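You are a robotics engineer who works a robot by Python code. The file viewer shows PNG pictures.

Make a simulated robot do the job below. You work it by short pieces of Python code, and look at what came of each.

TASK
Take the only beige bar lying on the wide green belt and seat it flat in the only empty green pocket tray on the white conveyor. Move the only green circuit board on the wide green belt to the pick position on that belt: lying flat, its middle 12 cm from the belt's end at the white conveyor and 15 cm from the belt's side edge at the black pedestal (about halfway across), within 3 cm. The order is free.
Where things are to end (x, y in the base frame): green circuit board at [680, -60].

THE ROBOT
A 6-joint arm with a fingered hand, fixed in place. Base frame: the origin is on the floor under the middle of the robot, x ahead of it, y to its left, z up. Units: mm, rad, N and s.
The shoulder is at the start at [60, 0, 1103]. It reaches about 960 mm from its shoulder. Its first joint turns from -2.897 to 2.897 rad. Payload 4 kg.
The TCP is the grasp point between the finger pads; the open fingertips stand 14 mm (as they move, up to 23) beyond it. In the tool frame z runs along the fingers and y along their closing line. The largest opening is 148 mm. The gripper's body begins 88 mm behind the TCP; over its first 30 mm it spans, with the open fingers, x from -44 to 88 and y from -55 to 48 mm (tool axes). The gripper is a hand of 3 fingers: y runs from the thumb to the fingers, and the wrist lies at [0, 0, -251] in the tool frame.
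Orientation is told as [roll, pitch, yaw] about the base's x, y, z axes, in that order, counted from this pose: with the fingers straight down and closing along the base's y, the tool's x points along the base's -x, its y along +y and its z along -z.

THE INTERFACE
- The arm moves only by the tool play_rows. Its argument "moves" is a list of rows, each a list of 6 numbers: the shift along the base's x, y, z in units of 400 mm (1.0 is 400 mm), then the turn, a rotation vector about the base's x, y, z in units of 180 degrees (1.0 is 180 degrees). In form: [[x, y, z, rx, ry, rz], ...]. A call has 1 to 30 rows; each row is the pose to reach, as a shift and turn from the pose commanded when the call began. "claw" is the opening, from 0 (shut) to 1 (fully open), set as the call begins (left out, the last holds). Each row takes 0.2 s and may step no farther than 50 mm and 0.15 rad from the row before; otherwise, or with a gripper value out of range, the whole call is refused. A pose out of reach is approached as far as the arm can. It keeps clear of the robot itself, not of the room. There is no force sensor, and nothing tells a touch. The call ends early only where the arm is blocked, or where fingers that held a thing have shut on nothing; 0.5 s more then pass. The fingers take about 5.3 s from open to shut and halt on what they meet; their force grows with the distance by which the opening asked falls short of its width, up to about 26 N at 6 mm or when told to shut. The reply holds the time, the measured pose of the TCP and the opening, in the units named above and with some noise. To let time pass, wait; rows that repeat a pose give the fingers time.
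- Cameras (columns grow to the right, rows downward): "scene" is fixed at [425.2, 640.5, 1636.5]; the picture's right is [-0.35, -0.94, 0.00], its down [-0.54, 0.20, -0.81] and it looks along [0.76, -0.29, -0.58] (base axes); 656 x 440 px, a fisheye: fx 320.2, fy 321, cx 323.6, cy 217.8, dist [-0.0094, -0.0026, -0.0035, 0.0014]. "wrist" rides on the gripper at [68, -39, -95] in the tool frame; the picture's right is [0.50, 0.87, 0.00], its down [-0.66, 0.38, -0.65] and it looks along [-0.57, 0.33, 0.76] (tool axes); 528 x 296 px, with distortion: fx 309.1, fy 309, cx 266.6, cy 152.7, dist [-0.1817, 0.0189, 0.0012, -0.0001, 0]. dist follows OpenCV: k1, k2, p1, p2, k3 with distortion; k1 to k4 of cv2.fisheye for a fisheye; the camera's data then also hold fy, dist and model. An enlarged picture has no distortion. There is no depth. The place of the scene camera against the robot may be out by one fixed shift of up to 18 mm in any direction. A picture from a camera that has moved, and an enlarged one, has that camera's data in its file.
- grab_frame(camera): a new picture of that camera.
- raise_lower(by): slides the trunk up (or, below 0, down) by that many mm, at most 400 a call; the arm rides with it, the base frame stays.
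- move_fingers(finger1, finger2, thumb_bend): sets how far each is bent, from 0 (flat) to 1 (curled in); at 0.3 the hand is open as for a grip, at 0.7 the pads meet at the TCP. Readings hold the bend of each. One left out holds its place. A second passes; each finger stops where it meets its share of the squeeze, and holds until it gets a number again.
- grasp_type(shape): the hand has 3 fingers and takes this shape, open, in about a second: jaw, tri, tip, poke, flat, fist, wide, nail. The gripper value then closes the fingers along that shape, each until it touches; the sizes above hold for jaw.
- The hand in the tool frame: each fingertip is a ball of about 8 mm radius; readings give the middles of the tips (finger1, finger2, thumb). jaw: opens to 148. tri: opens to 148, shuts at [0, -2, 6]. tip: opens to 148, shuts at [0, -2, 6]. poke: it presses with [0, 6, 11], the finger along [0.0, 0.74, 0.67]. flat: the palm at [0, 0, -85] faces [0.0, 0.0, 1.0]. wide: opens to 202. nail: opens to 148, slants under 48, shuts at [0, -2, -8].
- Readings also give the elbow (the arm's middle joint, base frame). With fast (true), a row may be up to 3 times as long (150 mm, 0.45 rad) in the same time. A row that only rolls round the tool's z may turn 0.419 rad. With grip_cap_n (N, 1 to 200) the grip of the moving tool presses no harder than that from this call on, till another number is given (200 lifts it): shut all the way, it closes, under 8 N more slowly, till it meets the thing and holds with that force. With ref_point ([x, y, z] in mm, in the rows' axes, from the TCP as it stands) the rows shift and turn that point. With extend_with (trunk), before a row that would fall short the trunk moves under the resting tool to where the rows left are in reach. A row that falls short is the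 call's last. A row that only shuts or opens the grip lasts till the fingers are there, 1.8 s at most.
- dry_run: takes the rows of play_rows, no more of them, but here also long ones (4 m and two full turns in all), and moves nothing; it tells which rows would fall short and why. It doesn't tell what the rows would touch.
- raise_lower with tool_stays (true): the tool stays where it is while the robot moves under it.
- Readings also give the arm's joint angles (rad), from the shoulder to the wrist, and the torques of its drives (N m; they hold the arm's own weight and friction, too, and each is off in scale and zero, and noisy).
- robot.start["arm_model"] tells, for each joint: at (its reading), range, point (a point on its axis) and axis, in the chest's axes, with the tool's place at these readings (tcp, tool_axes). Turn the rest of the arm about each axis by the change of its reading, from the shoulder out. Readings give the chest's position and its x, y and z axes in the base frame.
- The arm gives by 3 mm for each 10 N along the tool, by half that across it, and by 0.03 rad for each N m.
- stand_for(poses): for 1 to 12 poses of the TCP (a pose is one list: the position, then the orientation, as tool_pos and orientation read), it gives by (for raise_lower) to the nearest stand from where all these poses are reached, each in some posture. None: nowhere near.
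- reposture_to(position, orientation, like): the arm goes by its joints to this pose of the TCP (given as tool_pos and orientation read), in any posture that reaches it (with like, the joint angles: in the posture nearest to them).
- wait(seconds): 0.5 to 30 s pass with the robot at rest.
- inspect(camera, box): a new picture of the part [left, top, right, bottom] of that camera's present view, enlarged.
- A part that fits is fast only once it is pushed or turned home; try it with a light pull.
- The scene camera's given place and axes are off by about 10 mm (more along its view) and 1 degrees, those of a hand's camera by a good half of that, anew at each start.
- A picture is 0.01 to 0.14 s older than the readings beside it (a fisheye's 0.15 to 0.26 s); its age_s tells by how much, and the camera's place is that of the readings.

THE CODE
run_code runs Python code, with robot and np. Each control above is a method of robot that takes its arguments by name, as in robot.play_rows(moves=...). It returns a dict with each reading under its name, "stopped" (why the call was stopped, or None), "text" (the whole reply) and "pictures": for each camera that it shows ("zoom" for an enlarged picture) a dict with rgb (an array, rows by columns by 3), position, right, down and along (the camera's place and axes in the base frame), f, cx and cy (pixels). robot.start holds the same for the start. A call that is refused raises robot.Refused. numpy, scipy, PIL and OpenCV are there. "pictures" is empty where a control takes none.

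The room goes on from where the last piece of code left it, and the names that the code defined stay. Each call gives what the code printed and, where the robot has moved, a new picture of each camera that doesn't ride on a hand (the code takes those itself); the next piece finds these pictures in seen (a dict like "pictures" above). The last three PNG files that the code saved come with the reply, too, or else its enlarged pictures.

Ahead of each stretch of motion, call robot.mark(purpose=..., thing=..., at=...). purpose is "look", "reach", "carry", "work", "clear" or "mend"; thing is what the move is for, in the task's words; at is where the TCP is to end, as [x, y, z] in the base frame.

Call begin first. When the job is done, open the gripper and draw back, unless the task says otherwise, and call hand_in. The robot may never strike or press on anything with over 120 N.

Request:
begin()

```text
The code runs in /workdir/runs/start0.
time_s: 0.0
tool_pos: [336.9, -366.5, 1143.5]
orientation: [-0.001, 0.0, -0.001]
gripper_width: 147.8
shape: jaw
bend: [0.3, 0.3, 0.3]
fingertips: [[71.1, 40.9, 6.8], [-71.0, 40.5, 6.0], [-0.3, -81.7, 5.8]]
joint angles: [0.925, 0.305, 0.0, 1.613, -0.417, 1.45, -2.911]
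joint torques: [-0.03, -21.09, -0.33, -7.89, -0.05, -0.11, -0.17]
elbow: [153.4, -123.0, 1465.5]
trunk travel left (down, up): [-534.0, 56.0]
chest position: [-0.6, 0.6, 1101.6]
chest axes: [[1.0, 0.0, 0.0], [0.0, 1.0, 0.0003], [0.0, -0.0003, 1.0]]
at 0 s; pictures: scene
```

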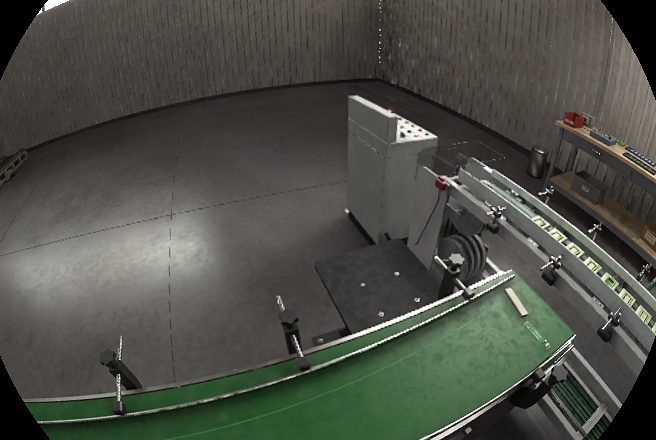

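```python
import numpy as np, cv2
from PIL import Image
print(robot.start.keys())
print(robot.start['arm_model'])
p=robot.start['pictures']['scene']
print({k:v for k,v in p.items() if k!='rgb'})
z1=robot.inspect(camera='scene',box=[470,250,610,380])
z2=robot.inspect(camera='scene',box=[510,190,656,340])
w=robot.grab_frame(camera='wrist')
print(z1['text'])
for n,z in (('z1',z1),('z2',z2)):
    Image.fromarray(z['pictures']['zoom']['rgb']).save(n+'.png')
    print({k:v for k,v in z['pictures']['zoom'].items() if k!='rgb'}, z['pictures']['zoom']['rgb'].shape)
Image.fromarray(w['pictures']['wrist']['rgb']).save('w.png')
print({k:v for k,v in w['pictures']['wrist'].items() if k!='rgb'})
```

```text
dict_keys(['stopped', 'text', 'time_s', 'tool_pos', 'orientation', 'gripper_width', 'shape', 'bend', 'fingertips', 'joint angles', 'joint torques', 'elbow', 'trunk travel left (down, up)', 'chest position', 'chest axes', 'pictures', 'arm_model'])
{'at': [0.92433, 0.30491, 0.0, 1.61303, -0.41661, 1.45002, -2.91173], 'range': [[-2.86234, 2.86234], [-1.46608, 2.05949], [0.0, 0.0], [0.03491, 2.56563], [-2.86234, 2.86234], [-2.86234, 2.86234], [-3.00197, 3.00197]], 'point': [[60.0, 0.3, -165.5], [60.0, 0.3, 0.5], [81.3, -27.8, 112.7], [152.6, -122.2, 363.3], [216.8, -207.3, 364.7], [336.9, -366.5, 292.6], [337.0, -366.5, 222.6]], 'axis': [[0.0, -0.0003, -1.0], [0.7982, 0.6024, -0.0002], [0.0, 0.0, 0.0], [0.7982, 0.6024, -0.0002], [0.5665, -0.7506, -0.34], [0.8435, 0.1967, -0.4998], [0.0005, -0.0003, -1.0]], 'slides': [False, False, False, False, False, False, False], 'tcp': [337.1, -366.6, 41.9], 'tool_axes': [[-1.0, 0.0006, -0.0005], [0.0006, 1.0, -0.0003], [0.0005, -0.0003, -1.0]]}
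{'position': array([ 425.2,  640.5, 1636.5]), 'right': array([-0.3512, -0.9363,  0.    ]), 'down': array([-0.5448,  0.2043, -0.8133]), 'along': array([ 0.7615, -0.2856, -0.5819]), 'f': 320.2, 'cx': 323.6, 'cy': 217.8, 'fy': 321.0, 'dist': array([-0.0094, -0.0026, -0.0035,  0.0014]), 'model': 'fisheye', 'age_s': 0.206}
2.05 times; it has an f, cx and cy of its own
{'position': array([ 425.2,  640.5, 1636.5]), 'right': array([-0.3512, -0.9363,  0.    ]), 'down': array([-0.5448,  0.2043, -0.8133]), 'along': array([ 0.7615, -0.2856, -0.5819]), 'f': 655.2, 'cx': -324.5, 'cy': 15.4, 'age_s': 0.206} (656, 656, 3)
{'position': array([ 425.2,  640.5, 1636.5]), 'right': array([-0.3512, -0.9363,  0.    ]), 'down': array([-0.5448,  0.2043, -0.8133]), 'along': array([ 0.7615, -0.2856, -0.5819]), 'f': 286.2, 'cx': 42.1, 'cy': 42.1, 'age_s': 0.206} (656, 656, 3)
{'position': array([ 269.2, -405.4, 1238.2]), 'right': array([-4.991e-01,  8.666e-01,  4.000e-04]), 'down': array([0.6551, 0.3769, 0.6548]), 'along': array([ 0.5673,  0.327 , -0.7558]), 'f': 309.1, 'cx': 266.6, 'cy': 152.7, 'fy': 309.0, 'dist': array([-1.817e-01,  1.890e-02,  1.200e-03, -1.000e-04,  0.000e+00]), 'model': 'radial', 'age_s': 0.034}
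at 0 s; pictures: z1.png, z2.png, w.png
```

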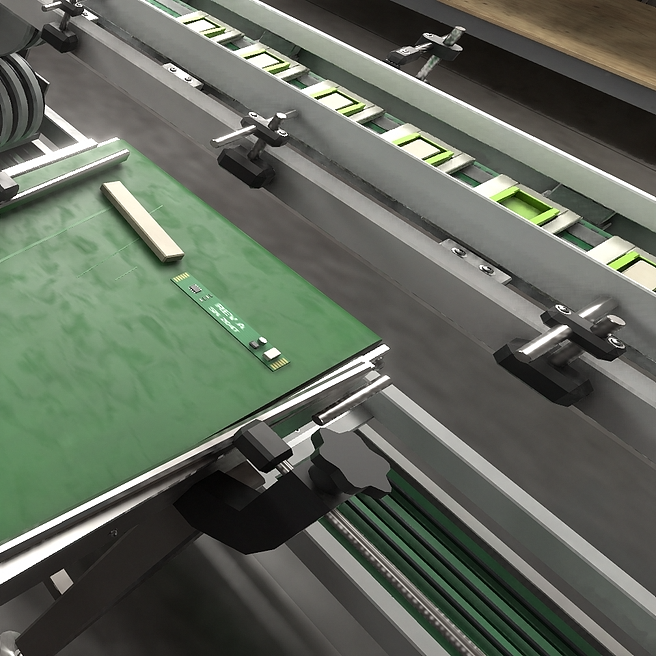

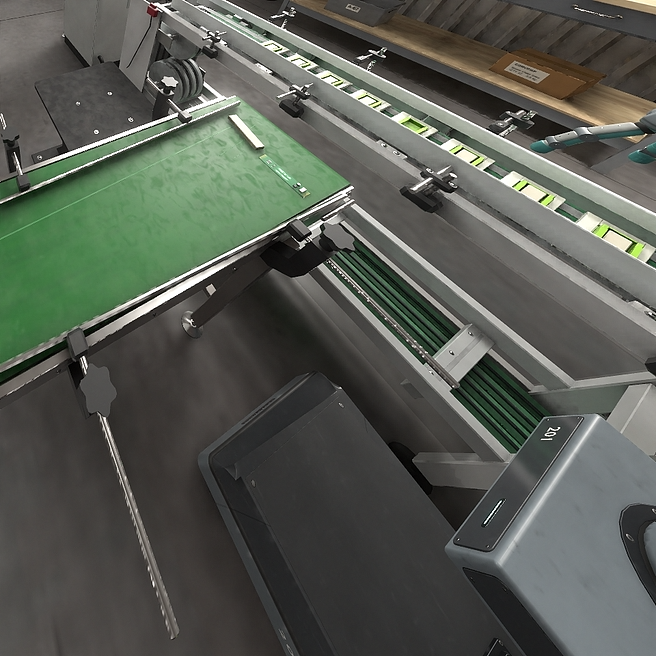

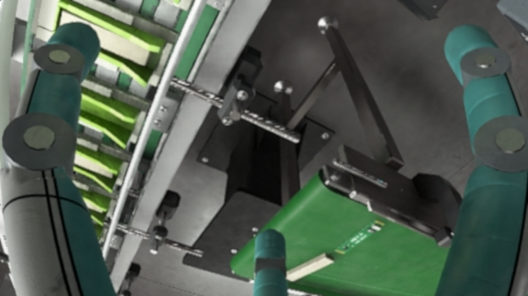

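```python
def meta(p): return {k:v for k,v in p.items() if k!='rgb'}
def zoom(cam,box,name):
    r=robot.inspect(camera=cam,box=box); p=r['pictures']['zoom']
    Image.fromarray(p['rgb']).save(name+'.png'); print(name,r['text'],p['rgb'].shape,p['f'],p['cx'],p['cy']); return p
def ray(p,u,v):
    K=np.array([[p['f'],0,p['cx']],[0,p.get('fy',p['f']),p['cy']],[0,0,1.]])
    pt=np.array([[[u,v]]],float)
    if p.get('model')=='fisheye': x,y=cv2.fisheye.undistortPoints(pt,K,np.array(p['dist'])).ravel()
    elif p.get('model')=='radial': x,y=cv2.undistortPointsIter(pt,K,np.array(p['dist']),None,None,(3,100,1e-9)).ravel()
    else: x,y=(u-K[0,2])/K[0,0],(v-K[1,2])/K[1,1]
    d=x*np.array(p['right'])+y*np.array(p['down'])+np.array(p['along'])
    return np.array(p['position'],float),d/np.linalg.norm(d)
def onz(p,u,v,z):
    o,d=ray(p,u,v); return o+d*(z-o[2])/d[2]
def tri(obs):
    A=np.zeros((3,3));b=np.zeros(3);R=[]
    for p,u,v in obs:
        o,d=ray(p,u,v);M=np.eye(3)-np.outer(d,d);A+=M;b+=M@o;R.append((o,M))
    X=np.linalg.solve(A,b); return X,[round(float(np.linalg.norm(M@(X-o))),1) for o,M in R]
def proj(p,X):
    X=np.atleast_2d(np.array(X,float))-np.array(p['position'])
    c=np.stack([X@np.array(p['right']),X@np.array(p['down']),X@np.array(p['along'])],1)
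    K=np.array([[p['f'],0,p['cx']],[0,p.get('fy',p['f']),p['cy']],[0,0,1.]])
    if p.get('model')=='fisheye': return cv2.fisheye.projectPoints(c[:,None,:],np.zeros(3),np.zeros(3),K,np.array(p['dist']))[0][:,0]
    d=np.array(p['dist']) if p.get('model')=='radial' else np.zeros(5)
    return cv2.projectPoints(c,np.zeros(3),np.zeros(3),K,d)[0][:,0]
np.set_printoptions(precision=1,suppress=True)
s1=zoom('scene',[495,280,565,355],'s1')
s2=zoom('scene',[585,258,635,308],'s2')
w1=zoom('wrist',[275,200,400,296],'w1')
```

```text
s1 4.68 times; it has an f, cx and cy of its own (656, 656, 3) 1499.8 -906.7 -279.2
s2 4.06 times; it has an f, cx and cy of its own (656, 656, 3) 1299.4 -1413.2 -79.4
w1 2.73 times; it has an f, cx and cy of its own (296, 528, 3) 845.3 54.0 -130.1
at 0 s; pictures: s1.png, s2.png, w1.png
```

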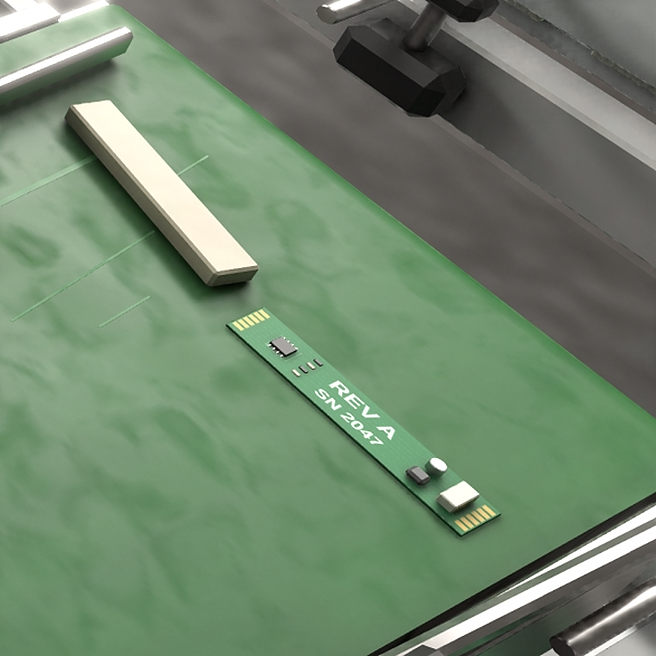

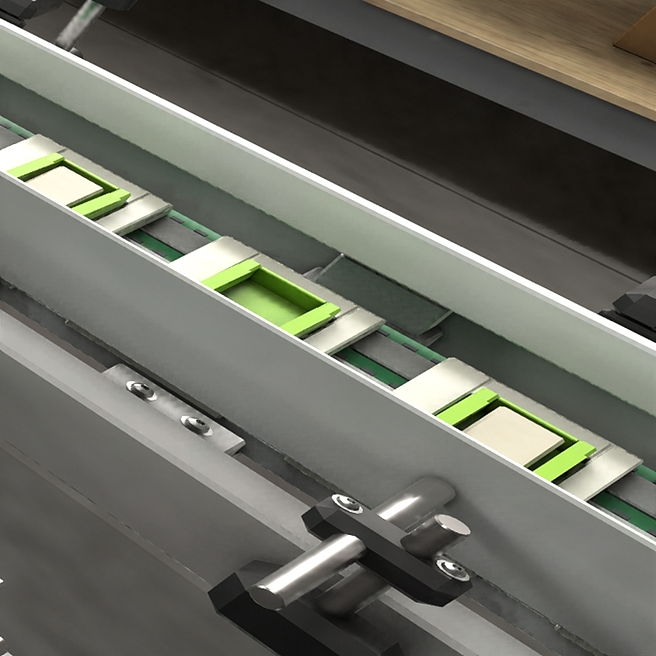

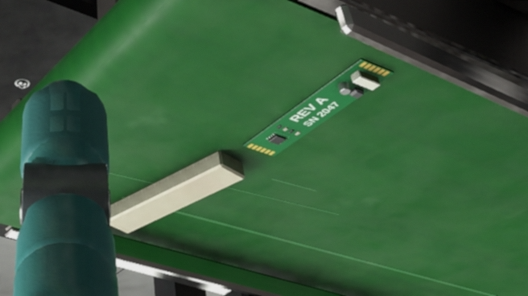

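```python
pairs=[((265,307),(244,146)),((226,325),(273,157)),((501,514),(362,59)),((461,534),(393,72)),((257,267),(222,163)),((215,275),(245,176)),((73,104),(128,233))]
for a,b in pairs: print(tri([(s1,*a),(w1,*b)]))
w2=zoom('wrist',[0,0,200,150],'w2')
w3=zoom('wrist',[40,120,200,260],'w3')
s3=zoom('scene',[598,270,624,296],'s3')
```

```text
(array([628. , -65.3, 954.1]), [5.5, 5.5])
(array([629.1, -40. , 952.8]), [4.4, 4.4])
(array([519.2, -67.9, 955.9]), [2.9, 2.9])
(array([520. , -43.2, 954.9]), [2.6, 2.6])
(array([642.4, -73.7, 961.9]), [6.5, 6.5])
(array([647.5, -50.8, 961.2]), [5.8, 5.8])
(array([752.8, -72.6, 961.9]), [8.2, 8.2])
w2 1.41 times; it has an f, cx and cy of its own (296, 528, 3) 437.0 534.9 300.0
w3 1.82 times; it has an f, cx and cy of its own (296, 528, 3) 561.3 566.5 68.0
s3 7.64 times; it has an f, cx and cy of its own (656, 656, 3) 2447.2 -2904.6 -409.6
at 0 s; pictures: w2.png, w3.png, s3.png
```

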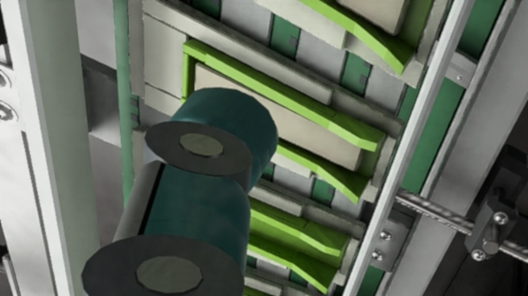

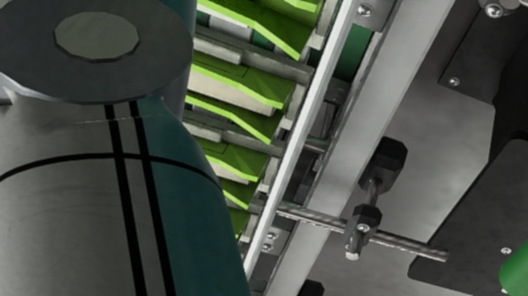

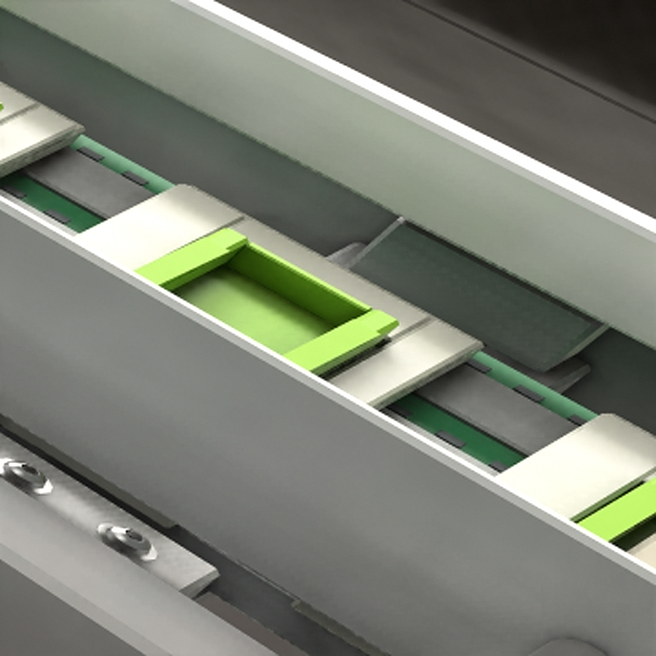

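```python
print(tri([(s2,195,424),(w2,383,236)]),tri([(s2,141,389),(w2,376,257)]))
w4=zoom('wrist',[55,0,185,100],'w4')
w5=zoom('wrist',[60,70,170,170],'w5')
s4=zoom('scene',[600,270,656,330],'s4')
```

```text
(array([ 509.1, -418.7,  934.2]), [8.2, 8.2]) (array([ 534.3, -417.8,  933.7]), [9.0, 9.0])
w4 2.27 times; it has an f, cx and cy of its own (296, 528, 3) 701.8 647.3 418.1
w5 2.64 times; it has an f, cx and cy of its own (296, 528, 3) 814.9 700.3 246.2
s4 2.79 times; it has an f, cx and cy of its own (656, 656, 3) 892.6 -1077.3 -65.3
at 0 s; pictures: w4.png, w5.png, s4.png
```

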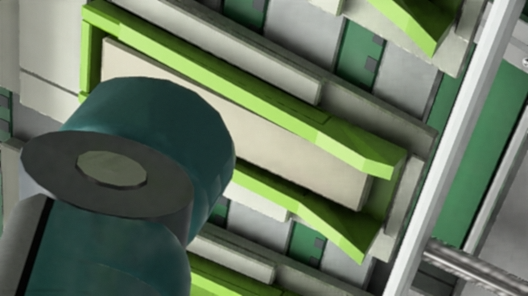

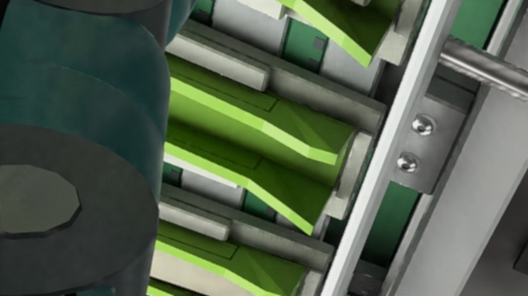

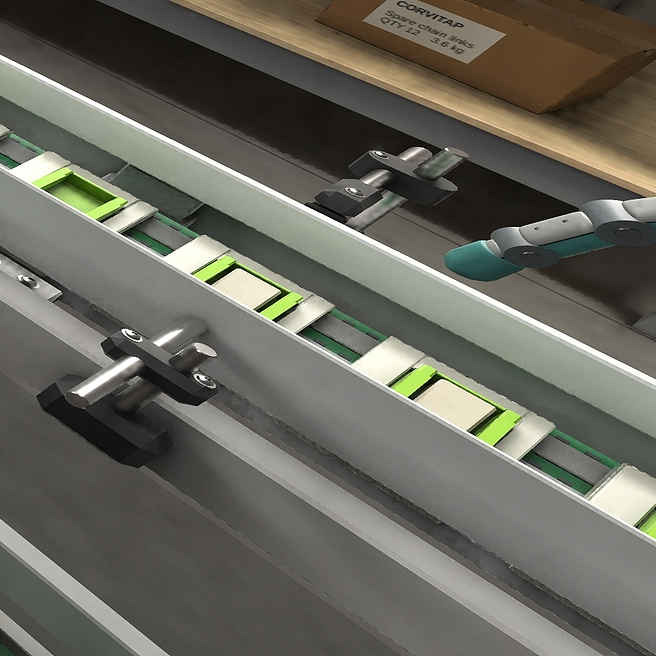

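```python
print('thumb',proj(s4,[337.2,-448.2,1137.7]))
print('bar corner',tri([(s4,282,290),(w4,104,39)]))
print('tray corner',tri([(s4,303,297),(w4,88,2)]))
for z in (950,960,970,980):
    print(z,[onz(w4,*q,z) for q in [(104,39),(358,212),(366,178),(88,2),(405,150),(360,262)]])
    print('  empty',[onz(w5,*q,z) for q in [(335,160),(313,234),(265,125),(245,183)]],[onz(s3,*q,z) for q in [(228,228),(397,320)]])
for z in (990,1000,1010,1020):
    print(z,'rail',onz(w4,492,0,z),onz(w4,392,290,z),onz(s4,0,167,z),onz(s4,656,538,z),'far',onz(s4,0,60,z),onz(s4,656,388,z),onz(w2,25,0,z),onz(w2,60,290,z))
```

```text
thumb [[677.7 321. ]]
bar corner (array([ 424.5, -543.1,  971.3]), [10.3, 10.3])
tray corner (array([ 414.8, -548.4,  971.8]), [10.8, 10.8])
950 [array([ 425. , -547.6,  950. ]), array([ 445.7, -448.2,  950. ]), array([ 429. , -449.3,  950. ]), array([ 414.4, -553.3,  950. ]), array([ 409.4, -438.7,  950. ]), array([ 469.3, -441.1,  950. ])]
  empty [array([ 521.3, -440.8,  950. ]), array([ 568.3, -439.5,  950. ]), array([ 517.9, -470.2,  950. ]), array([ 553.3, -472. ,  950. ])] [array([ 572.2, -597. ,  950. ]), array([ 529.5, -598.5,  950. ])]
960 [array([ 419.6, -542.6,  960. ]), array([ 439.6, -446.7,  960. ]), array([ 423.4, -447.8,  960. ]), array([ 409.4, -548.1,  960. ]), array([ 404.5, -437.5,  960. ]), array([ 462.3, -439.8,  960. ])]
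  empty [array([ 512.5, -439.6,  960. ]), array([ 557.9, -438.3,  960. ]), array([ 509.3, -468. ,  960. ]), array([ 543.4, -469.7,  960. ])] [array([ 570.1, -579. ,  960. ]), array([ 528. , -580.5,  960. ])]
970 [array([ 414.1, -537.7,  970. ]), array([ 433.4, -445.3,  970. ]), array([ 417.9, -446.3,  970. ]), array([ 404.3, -543. ,  970. ]), array([ 399.7, -436.4,  970. ]), array([ 455.4, -438.6,  970. ])]
  empty [array([ 503.8, -438.3,  970. ]), array([ 547.5, -437.1,  970. ]), array([ 500.7, -465.7,  970. ]), array([ 533.6, -467.4,  970. ])] [array([ 567.9, -560.9,  970. ]), array([ 526.5, -562.4,  970. ])]
980 [array([ 408.7, -532.8,  980. ]), array([ 427.3, -443.8,  980. ]), array([ 412.3, -444.7,  980. ]), array([ 399.3, -537.9,  980. ]), array([ 394.8, -435.2,  980. ]), array([ 448.4, -437.4,  980. ])]
  empty [array([ 495. , -437.1,  980. ]), array([ 537.1, -435.9,  980. ]), array([ 492. , -463.5,  980. ]), array([ 523.7, -465.1,  980. ])] [array([ 565.8, -542.9,  980. ]), array([ 525. , -544.4,  980. ])]
990 rail [ 331.5 -424.7  990. ] [ 447.6 -421.6  990. ] [ 584.8 -469.5  990. ] [ 260.3 -482.5  990. ] far [ 667.8 -647.7  990. ] [ 297.1 -659.1  990. ] [ 413.3 -599.5  990. ] [ 621.5 -606.   990. ]
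1000 rail [ 329. -424. 1000.] [ 440.4 -420.9 1000. ] [ 582.3 -452.3 1000. ] [ 262.8 -465.1 1000. ] far [ 664.  -627.8 1000. ] [ 299.1 -639.  1000. ] [ 407.5 -591.7 1000. ] [ 607.3 -597.9 1000. ]
1010 rail [ 326.4 -423.2 1010. ] [ 433.2 -420.3 1010. ] [ 579.8 -435.1 1010. ] [ 265.4 -447.8 1010. ] far [ 660.3 -607.8 1010. ] [ 301.1 -618.9 1010. ] [ 401.7 -583.8 1010. ] [ 593.1 -589.9 1010. ]
1020 rail [ 323.9 -422.4 1020. ] [ 426.  -419.6 1020. ] [ 577.3 -418.  1020. ] [ 267.9 -430.4 1020. ] far [ 656.5 -587.9 1020. ] [ 303.  -598.8 1020. ] [ 395.9 -576.  1020. ] [ 578.9 -581.8 1020. ]
at 0 s; pictures: none, as the robot has not moved
```

```python
from scipy.spatial.transform import Rotation as Rot
import time
R0=np.diag([-1.,1,-1])
def toolR(o): return Rot.from_euler('xyz',o).as_matrix()@R0
def mosaic(name,F=1000,nx=4,ny=4,W=2000,H=1120):
    acc=np.zeros((H,W,3));wt=np.zeros((H,W));P=[];A=[];last=None
    for j in range(ny):
        for i in range(nx):
            b=[max(0,int(528*i/nx-4)),max(0,int(296*j/ny-3)),min(528,int(528*(i+1)/nx+4)),min(296,int(296*(j+1)/ny+3))]
            last=robot.inspect(camera='wrist',box=b);p=last['pictures']['zoom']
            s=F/p['f'];M=np.array([[s,0,W/2-s*p['cx']],[0,s,H/2-s*p['cy']]])
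            h,w_=p['rgb'].shape[:2]
            m=np.minimum.outer(np.minimum(np.arange(h),np.arange(h)[::-1]),np.minimum(np.arange(w_),np.arange(w_)[::-1])).astype(np.float32)
            m=cv2.warpAffine(m,M,(W,H));acc+=cv2.warpAffine(p['rgb'].astype(np.float32),M,(W,H),flags=cv2.INTER_CUBIC,borderMode=cv2.BORDER_REPLICATE)*m[...,None];wt+=m
            P.append(p['position']);A.append(np.stack([p['right'],p['down'],p['along']],1))
    img=np.clip(acc/np.maximum(wt,1e-6)[...,None],0,255).astype(np.uint8)
    Rm=Rot.from_matrix(np.array(A)).mean().as_matrix()
    Image.fromarray(img).save(name+'.png')
    return dict(rgb=img,position=np.mean(P,0),right=Rm[:,0],down=Rm[:,1],along=Rm[:,2],f=F,cx=W/2,cy=H/2,sd=np.std(P,0),keys=list(last.keys()))
t=time.time();m0=mosaic('m0');print(time.time()-t,meta(m0))
cmd=dict(p=np.array([337.0,-366.5,1143.5]),R=Rot.identity())
def rows_for(wps):
    return [list((np.array(p)-cmd['p'])/400)+list((R*cmd['R'].inv()).as_rotvec()/np.pi) for p,R in wps]
def Y(d): return Rot.from_euler('z',d,degrees=True)
print(robot.dry_run(moves=rows_for([([690,-75,1060],Y(-11)),([700,-67,968],Y(-11)),([700,-67,1080],Y(-11)),([528,-492,1080],Y(-90)),([528,-492,980],Y(-90)),([574,-50,965],Y(0))]))['text'])
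```

```text
16.029618740081787 {'position': array([ 269.2, -405.4, 1238.2]), 'right': array([-0.5,  0.9,  0. ]), 'down': array([0.7, 0.4, 0.7]), 'along': array([ 0.6,  0.3, -0.8]), 'f': 1000, 'cx': 1000.0, 'cy': 560.0, 'sd': array([0., 0., 0.]), 'keys': ['stopped', 'text', '2.45 times; it has an f, cx and cy of its own', 'pictures']}
would fall short: row 4 (row 4: the arm is stretched; short by 20.0 mm and 0.052 rad; another posture of the arm reaches the last pose; with extend_with the robot looks for a place from which the rows are in reach)
fingertips at the last pose, as now bent (base frame): [[503.0, -9.0, 960.0], [645.0, -9.0, 960.0], [574.0, -132.0, 960.0]]
at 0 s; pictures: scene, m0.png
```

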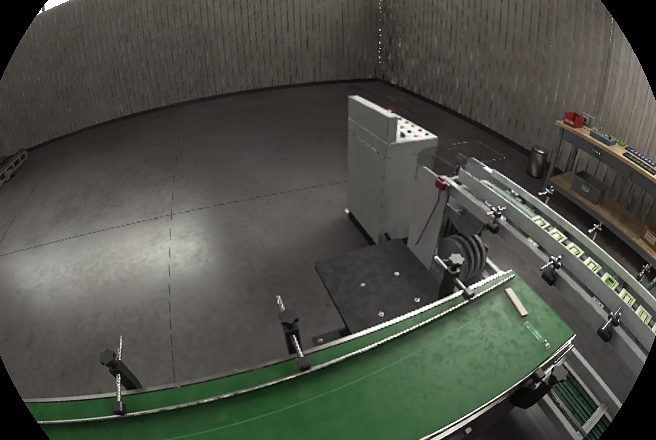

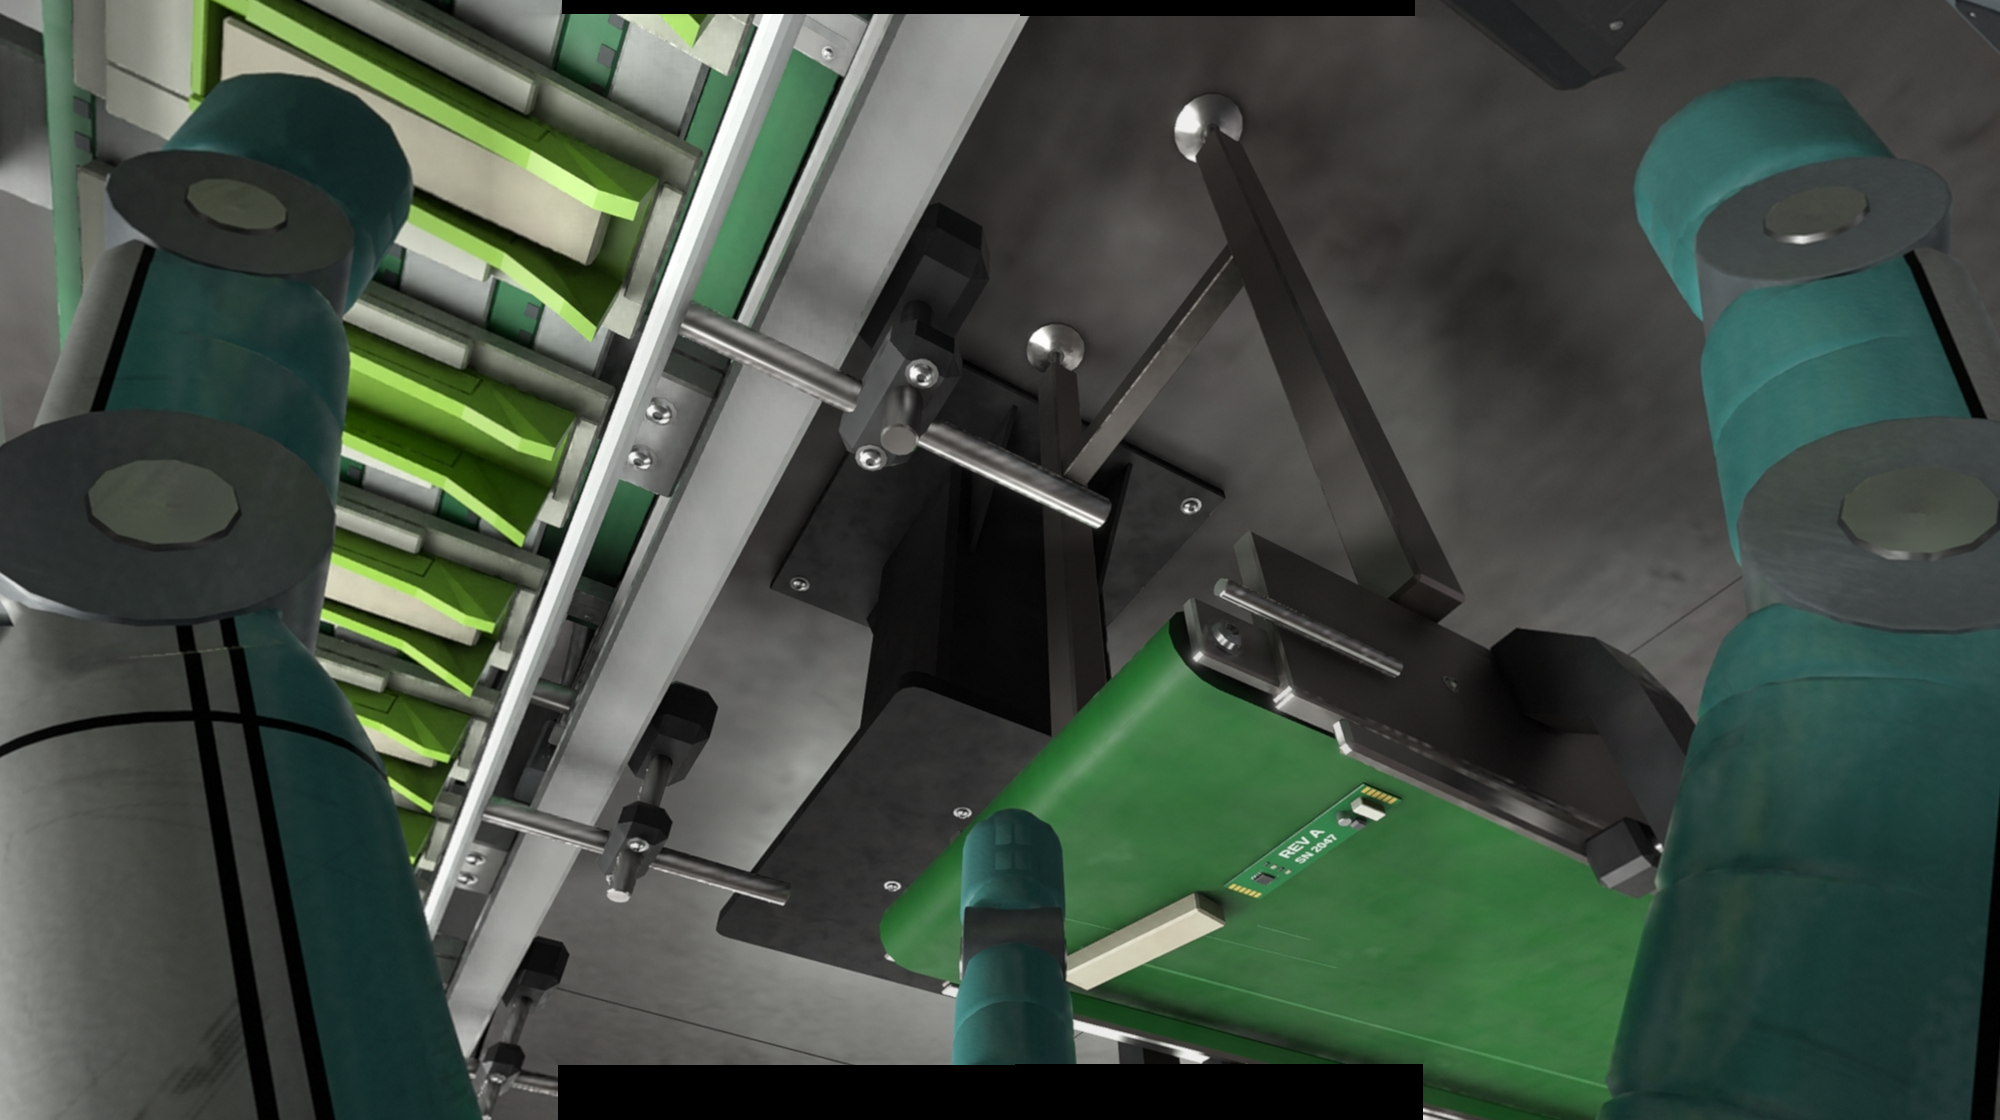

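```python
for yaw in (-90,90,-270):
  for P in ([525,-420,1060],[525,-492,1060],[525,-492,1030],[525,-492,980]):
    y0=-11 if yaw!=-270 else -170
    r=robot.dry_run(moves=rows_for([([700,-67,1060],Y(y0)),([600,-300,1060],Y((yaw+y0)/2)),(P,Y(yaw))]))
    print(yaw,P,r['text'].split('\n')[0])
for P in ([525,-492,1060],[525,-492,1080]):
  print(robot.stand_for(poses=[[700,-67,968,0,0,-.19],P+[0,0,-np.pi/2],[525,-492,975,0,0,-np.pi/2],[574,-50,960,0,0,0]])['text'])
```

```text
-90 [525, -420, 1060] every row is in reach
-90 [525, -492, 1060] every row is in reach
-90 [525, -492, 1030] every row is in reach
-90 [525, -492, 980] every row is in reach
90 [525, -420, 1060] would fall short: row 2, 3 (row 2: joint 6 at its end (1 is at the shoulder); short by 41.0 mm and 0.14 rad; another posture of the arm reaches the last pose; with extend_with the robot looks for a place from which the rows are in reach)
90 [525, -492, 1060] would fall short: row 2, 3 (row 2: joint 6 at its end (1 is at the shoulder); short by 41.0 mm and 0.14 rad; another posture of the arm reaches the last pose; with extend_with the robot looks for a place from which the rows are in reach)
90 [525, -492, 1030] would fall short: row 2, 3 (row 2: joint 6 at its end (1 is at the shoulder); short by 41.0 mm and 0.14 rad; another posture of the arm reaches the last pose; with extend_with the robot looks for a place from which the rows are in reach)
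90 [525, -492, 980] would fall short: row 2, 3 (row 2: joint 6 at its end (1 is at the shoulder); short by 41.0 mm and 0.14 rad; another posture of the arm reaches the last pose; with extend_with the robot looks for a place from which the rows are in reach)
-270 [525, -420, 1060] would fall short: row 2, 3 (row 2: joint 6 at its end (1 is at the shoulder); short by 86.0 mm and 1.833 rad; another posture of the arm reaches the last pose; with extend_with the robot looks for a place from which the rows are in reach)
-270 [525, -492, 1060] would fall short: row 2, 3 (row 2: joint 6 at its end (1 is at the shoulder); short by 86.0 mm and 1.833 rad; another posture of the arm reaches the last pose; with extend_with the robot looks for a place from which the rows are in reach)
-270 [525, -492, 1030] would fall short: row 2, 3 (row 2: joint 6 at its end (1 is at the shoulder); short by 86.0 mm and 1.833 rad; another posture of the arm reaches the last pose; with extend_with the robot looks for a place from which the rows are in reach)
-270 [525, -492, 980] would fall short: row 2, 3 (row 2: joint 6 at its end (1 is at the shoulder); short by 86.0 mm and 1.833 rad; another posture of the arm reaches the last pose; with extend_with the robot looks for a place from which the rows are in reach)
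by: None
by: None
at 0 s; pictures: scene
```

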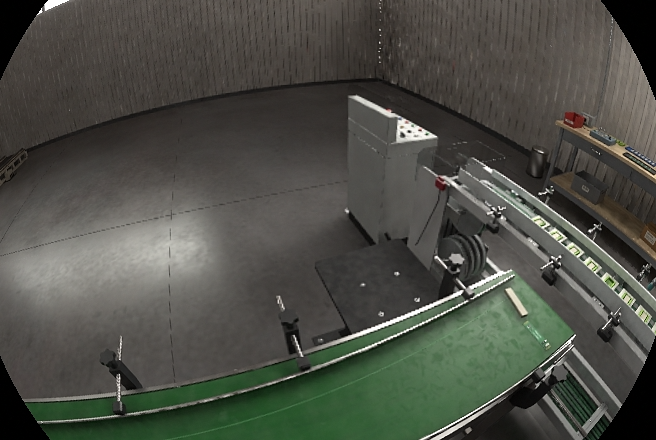

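```python
from scipy.optimize import least_squares
am=robot.start['arm_model'];q0=np.array(am['at']);chest=np.array([0,0,1101.6])
def fk(q,dz=0,full=False):
    R=np.eye(3);t=np.zeros(3);pts=[]
    for i in range(7):
        a=np.array(am['axis'][i]);c=np.array(am['point'][i]);pts.append(R@c+t+chest+[0,0,dz])
        Ri=Rot.from_rotvec(a*(q[i]-q0[i])).as_matrix();t=t+R@(c-Ri@c);R=R@Ri
    out=(R@np.array(am['tcp'])+t+chest+[0,0,dz],R@np.array(am['tool_axes']).T)
    return out+(pts,) if full else out
idx=[0,1,3,4,5,6];rg=np.array(am['range'])[idx]
def ik(P,Rr,qs,dz=0):
    def f(x):
        q=np.zeros(7);q[idx]=x;p,R=fk(q,dz);return np.r_[p-P,300*Rot.from_matrix(R@(Rr.as_matrix()@R0).T).as_rotvec()]
    s=least_squares(f,np.clip(qs[idx],rg[:,0]+1e-4,rg[:,1]-1e-4),bounds=(rg[:,0],rg[:,1]));q=np.zeros(7);q[idx]=s.x;return q,np.linalg.norm(s.fun)
np.set_printoptions(precision=2,suppress=True)
for dz in (0,50):
  q=q0.copy()
  for P,y in [([520,-220,1110],-5),([690,-75,1060],-11),([700,-67,968],-11),([600,-300,1060],-50),([525,-420,1060],-90),([525,-492,1080],-90),([525,-492,1060],-90),([525,-492,1030],-90),([525,-492,980],-90),([535,-500,980],-90)]:
    q,e=ik(np.array(P),Y(y),q,dz);print(dz,P,y,q,round(e,1))
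```

```text
0 [520, -220, 1110] -5 [ 0.45  0.45  0.    1.49 -0.41  1.42 -2.34] 0.0
0 [690, -75, 1060] -11 [ 0.12  0.86  0.    0.9  -0.5   1.66 -2.  ] 0.0
0 [700, -67, 968] -11 [ 0.1   0.95  0.    1.01 -0.4   1.4  -1.88] 0.0
0 [600, -300, 1060] -50 [ 0.51  0.79  0.    1.02 -0.47  1.58 -1.67] 0.0
0 [525, -420, 1060] -90 [ 0.74  0.83  0.    0.96 -0.48  1.62 -1.22] 0.0
0 [525, -492, 1080] -90 [ 0.81  1.15  0.    0.22 -0.78  2.21 -1.59] 5.2
0 [525, -492, 1060] -90 [ 0.81  1.18  0.    0.22 -0.76  2.18 -1.58] 0.4
0 [525, -492, 1030] -90 [ 0.81  1.09  0.    0.51 -0.6   1.87 -1.41] 0.0
0 [525, -492, 980] -90 [ 0.81  1.08  0.    0.68 -0.5   1.65 -1.31] 0.0
0 [535, -500, 980] -90 [ 0.81  1.17  0.    0.48 -0.56  1.79 -1.37] 0.0
50 [520, -220, 1110] -5 [ 0.45  0.49  0.    1.58 -0.35  1.25 -2.28] 0.0
50 [690, -75, 1060] -11 [ 0.12  0.88  0.    1.01 -0.43  1.49 -1.93] 0.0
50 [700, -67, 968] -11 [ 0.1   1.    0.    1.06 -0.35  1.27 -1.84] 0.0
50 [600, -300, 1060] -50 [ 0.51  0.83  0.    1.12 -0.4   1.41 -1.61] 0.0
50 [525, -420, 1060] -90 [ 0.74  0.86  0.    1.06 -0.42  1.45 -1.15] 0.0
50 [525, -492, 1080] -90 [ 0.81  1.09  0.    0.51 -0.6   1.87 -1.41] 0.0
50 [525, -492, 1060] -90 [ 0.81  1.08  0.    0.6  -0.55  1.77 -1.36] 0.0
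50 [525, -492, 1030] -90 [ 0.81  1.08  0.    0.68 -0.5   1.65 -1.31] 0.0
50 [525, -492, 980] -90 [ 0.81  1.12  0.    0.77 -0.43  1.5  -1.25] 0.0
50 [535, -500, 980] -90 [ 0.81  1.19  0.    0.61 -0.48  1.6  -1.29] 0.0
at 0 s; pictures: none, as the robot has not moved
```

```python
def show(r): print({k:r[k] for k in ('stopped','time_s','tool_pos','orientation','gripper_width','fingertips','bend','joint angles','chest position') if k in r})
def path(wps,step=40,astep=0.12):
    out=[];p,R=cmd['p'],cmd['R']
    for P,Q in wps:
        P=np.array(P,float);rv=(Q*R.inv()).as_rotvec()
        n=max(1,int(np.ceil(max(np.linalg.norm(P-p)/step,np.linalg.norm(rv)/astep))))
        out+=[(p+(P-p)*k/n,Rot.from_rotvec(rv*k/n)*R) for k in range(1,n+1)];p,R=P,Q
    return out
def play(pts,**kw):
    r=robot.play_rows(moves=[[float(x) for x in row] for row in rows_for(pts)],**kw)
    cmd['p'],cmd['R']=np.array(pts[-1][0],float),pts[-1][1];show(r);return r
robot.mark(purpose='reach',thing='beige bar',at=[700,-67,970])
r=robot.raise_lower(by=45);show(r)
m1=mosaic('m1');print(meta(m1))
```

```text
{'stopped': None, 'time_s': 1.1, 'tool_pos': [337.4, -366.8, 1187.7], 'orientation': [-0.001, 0.0, -0.001], 'gripper_width': 147.8, 'fingertips': [[71.1, 40.9, 6.8], [-71.0, 40.5, 6.0], [-0.3, -81.7, 5.8]], 'bend': [0.3, 0.3, 0.3], 'joint angles': [0.923, 0.305, 0.0, 1.614, -0.415, 1.447, -2.909], 'chest position': [0.2, -0.8, 1147.3]}
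{'position': array([ 270.4, -405.8, 1282.8]), 'right': array([-0.5 ,  0.87,  0.  ]), 'down': array([0.65, 0.38, 0.65]), 'along': array([ 0.57,  0.33, -0.76]), 'f': 1000, 'cx': 1000.0, 'cy': 560.0, 'sd': array([0., 0., 0.]), 'keys': ['stopped', 'text', '2.45 times; it has an f, cx and cy of its own', 'pictures']}
at 1 s; pictures: scene, m1.png
```

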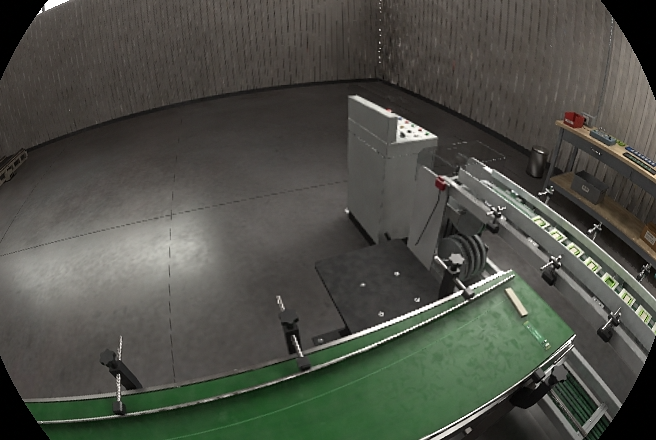

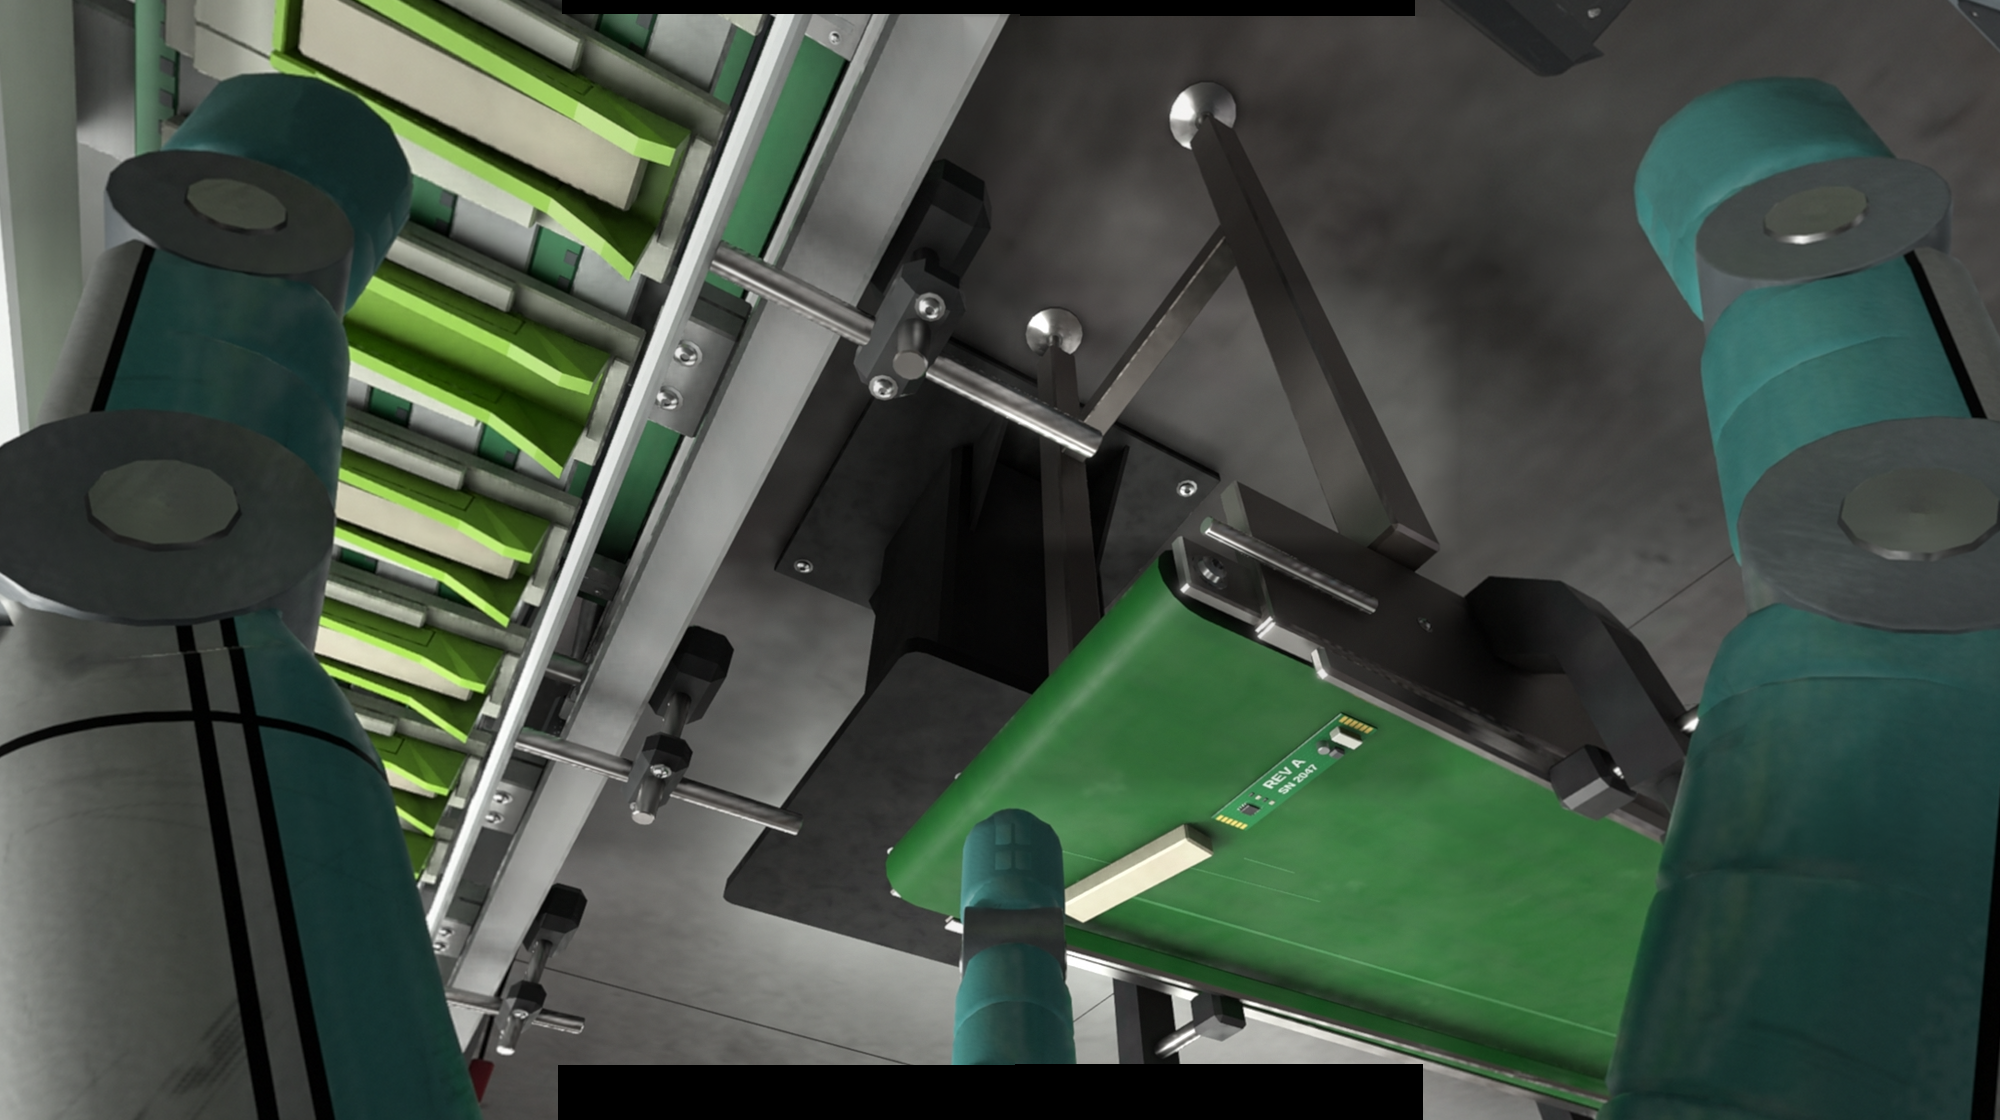

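```python
m0['tp']=np.array(robot.start['tool_pos']);m1['tp']=np.array(r['tool_pos'])
for a,b in [((922,372),(930,305)),((871,457),(883,386)),((899,439),(909,364)),((593,339),(630,279)),((521,545),(560,477)),((658,411),(687,352)),((590,264),(629,210)),((1402,798),(1376,728))]:
    print(tri([(m0,*a),(m1,*b)]))
cmd['p']=np.array([337.2,-366.6,1188.3])
r=play(path([([595,-155,1075],Y(-8))]),claw=0.45)
m2=mosaic('m2');m2['r']=r;print(meta(m2))
```

```text
(array([ 421.91, -346.09,  960.52]), [0.3, 0.3])
(array([ 459.19, -346.28,  961.08]), [0.3, 0.3])
(array([ 435.66, -345.81,  980.2 ]), [0.3, 0.3])
(array([ 483.94, -442.98,  929.01]), [0.2, 0.2])
(array([ 583.77, -442.28,  935.77]), [0.1, 0.1])
(array([ 515.69, -415.17,  909.66]), [0.0, 0.0])
(array([ 463.1 , -452.33,  919.56]), [0.0, 0.0])
(array([526.83, -28.79, 942.81]), [0.3, 0.3])
{'stopped': None, 'time_s': 4.2, 'tool_pos': [595.0, -156.0, 1074.5], 'orientation': [0.004, -0.003, -0.136], 'gripper_width': 68.1, 'fingertips': [[35.9, 20.3, 5.7], [-36.2, 20.8, 6.3], [0.3, -40.2, 6.3]], 'bend': [0.52, 0.52, 0.52], 'joint angles': [0.284, 0.635, 0.0, 1.428, -0.349, 1.267, -2.073], 'chest position': [1.6, 0.0, 1147.2]}
{'position': array([ 522.5, -185.5, 1170.8]), 'right': array([-0.38,  0.93,  0.  ]), 'down': array([0.7 , 0.28, 0.66]), 'along': array([ 0.61,  0.25, -0.75]), 'f': 1000, 'cx': 1000.0, 'cy': 560.0, 'sd': array([0., 0., 0.]), 'keys': ['stopped', 'text', '2.45 times; it has an f, cx and cy of its own', 'pictures'], 'r': {'stopped': None, 'text': "time_s: 4.2\ntool_pos: [595.0, -156.0, 1074.5]\norientation: [0.004, -0.003, -0.136]\ngripper_width: 68.1\nshape: jaw\nbend: [0.52, 0.52, 0.52]\nfingertips: [[35.9, 20.3, 5.7], [-36.2, 20.8, 6.3], [0.3, -40.2, 6.3]]\njoint angles: [0.284, 0.635, 0.0, 1.428, -0.349, 1.267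, -2.073]\njoint torques: [0.52, -29.04, -0.41, -7.72, -0.03, -0.01, -0.18]\nelbow: [314.2, -73.6, 1438.9]\njoints allow a turn about the tool's z of: [5.061, -0.873]\ntrunk travel left (down, up): [-579.0, 11.0]\nchest position: [1.6, 0.0, 1147.2]\nchest axes: [[1.0, 0.0, -0.0006], [0.0, 1.0, -0.0001], [0.0006, 0.0001, 1.0]]", 'time_s': 4.2, 'tool_pos': [595.0, -156.0, 1074.5], 'orientation': [0.004, -0.003, -0.136], 'gripper_width': 68.1, 'shape': 'jaw', 'bend': [0.52, 0.52, 0.52], 'fingertips': [[35.9, 20.3, 5.7], [-36.2, 20.8, 6.3], [0.3, -40.2, 6.3]], 'joint angles': [0.284, 0.635, 0.0, 1.428, -0.349, 1.267, -2.073], 'joint torques': [0.52, -29.04, -0.41, -7.72, -0.03, -0.01, -0.18], 'elbow': [314.2, -73.6, 1438.9], "joints allow a turn about the tool's z of": [5.061, -0.873], 'trunk travel left (down, up)': [-579.0, 11.0], 'chest position': [1.6, 0.0, 1147.2], 'chest axes': [[1.0, 0.0, -0.0006], [0.0, 1.0, -0.0001], [0.0006, 0.0001, 1.0]], 'pictures': {}}}
at 4 s; pictures: scene, m2.png
```

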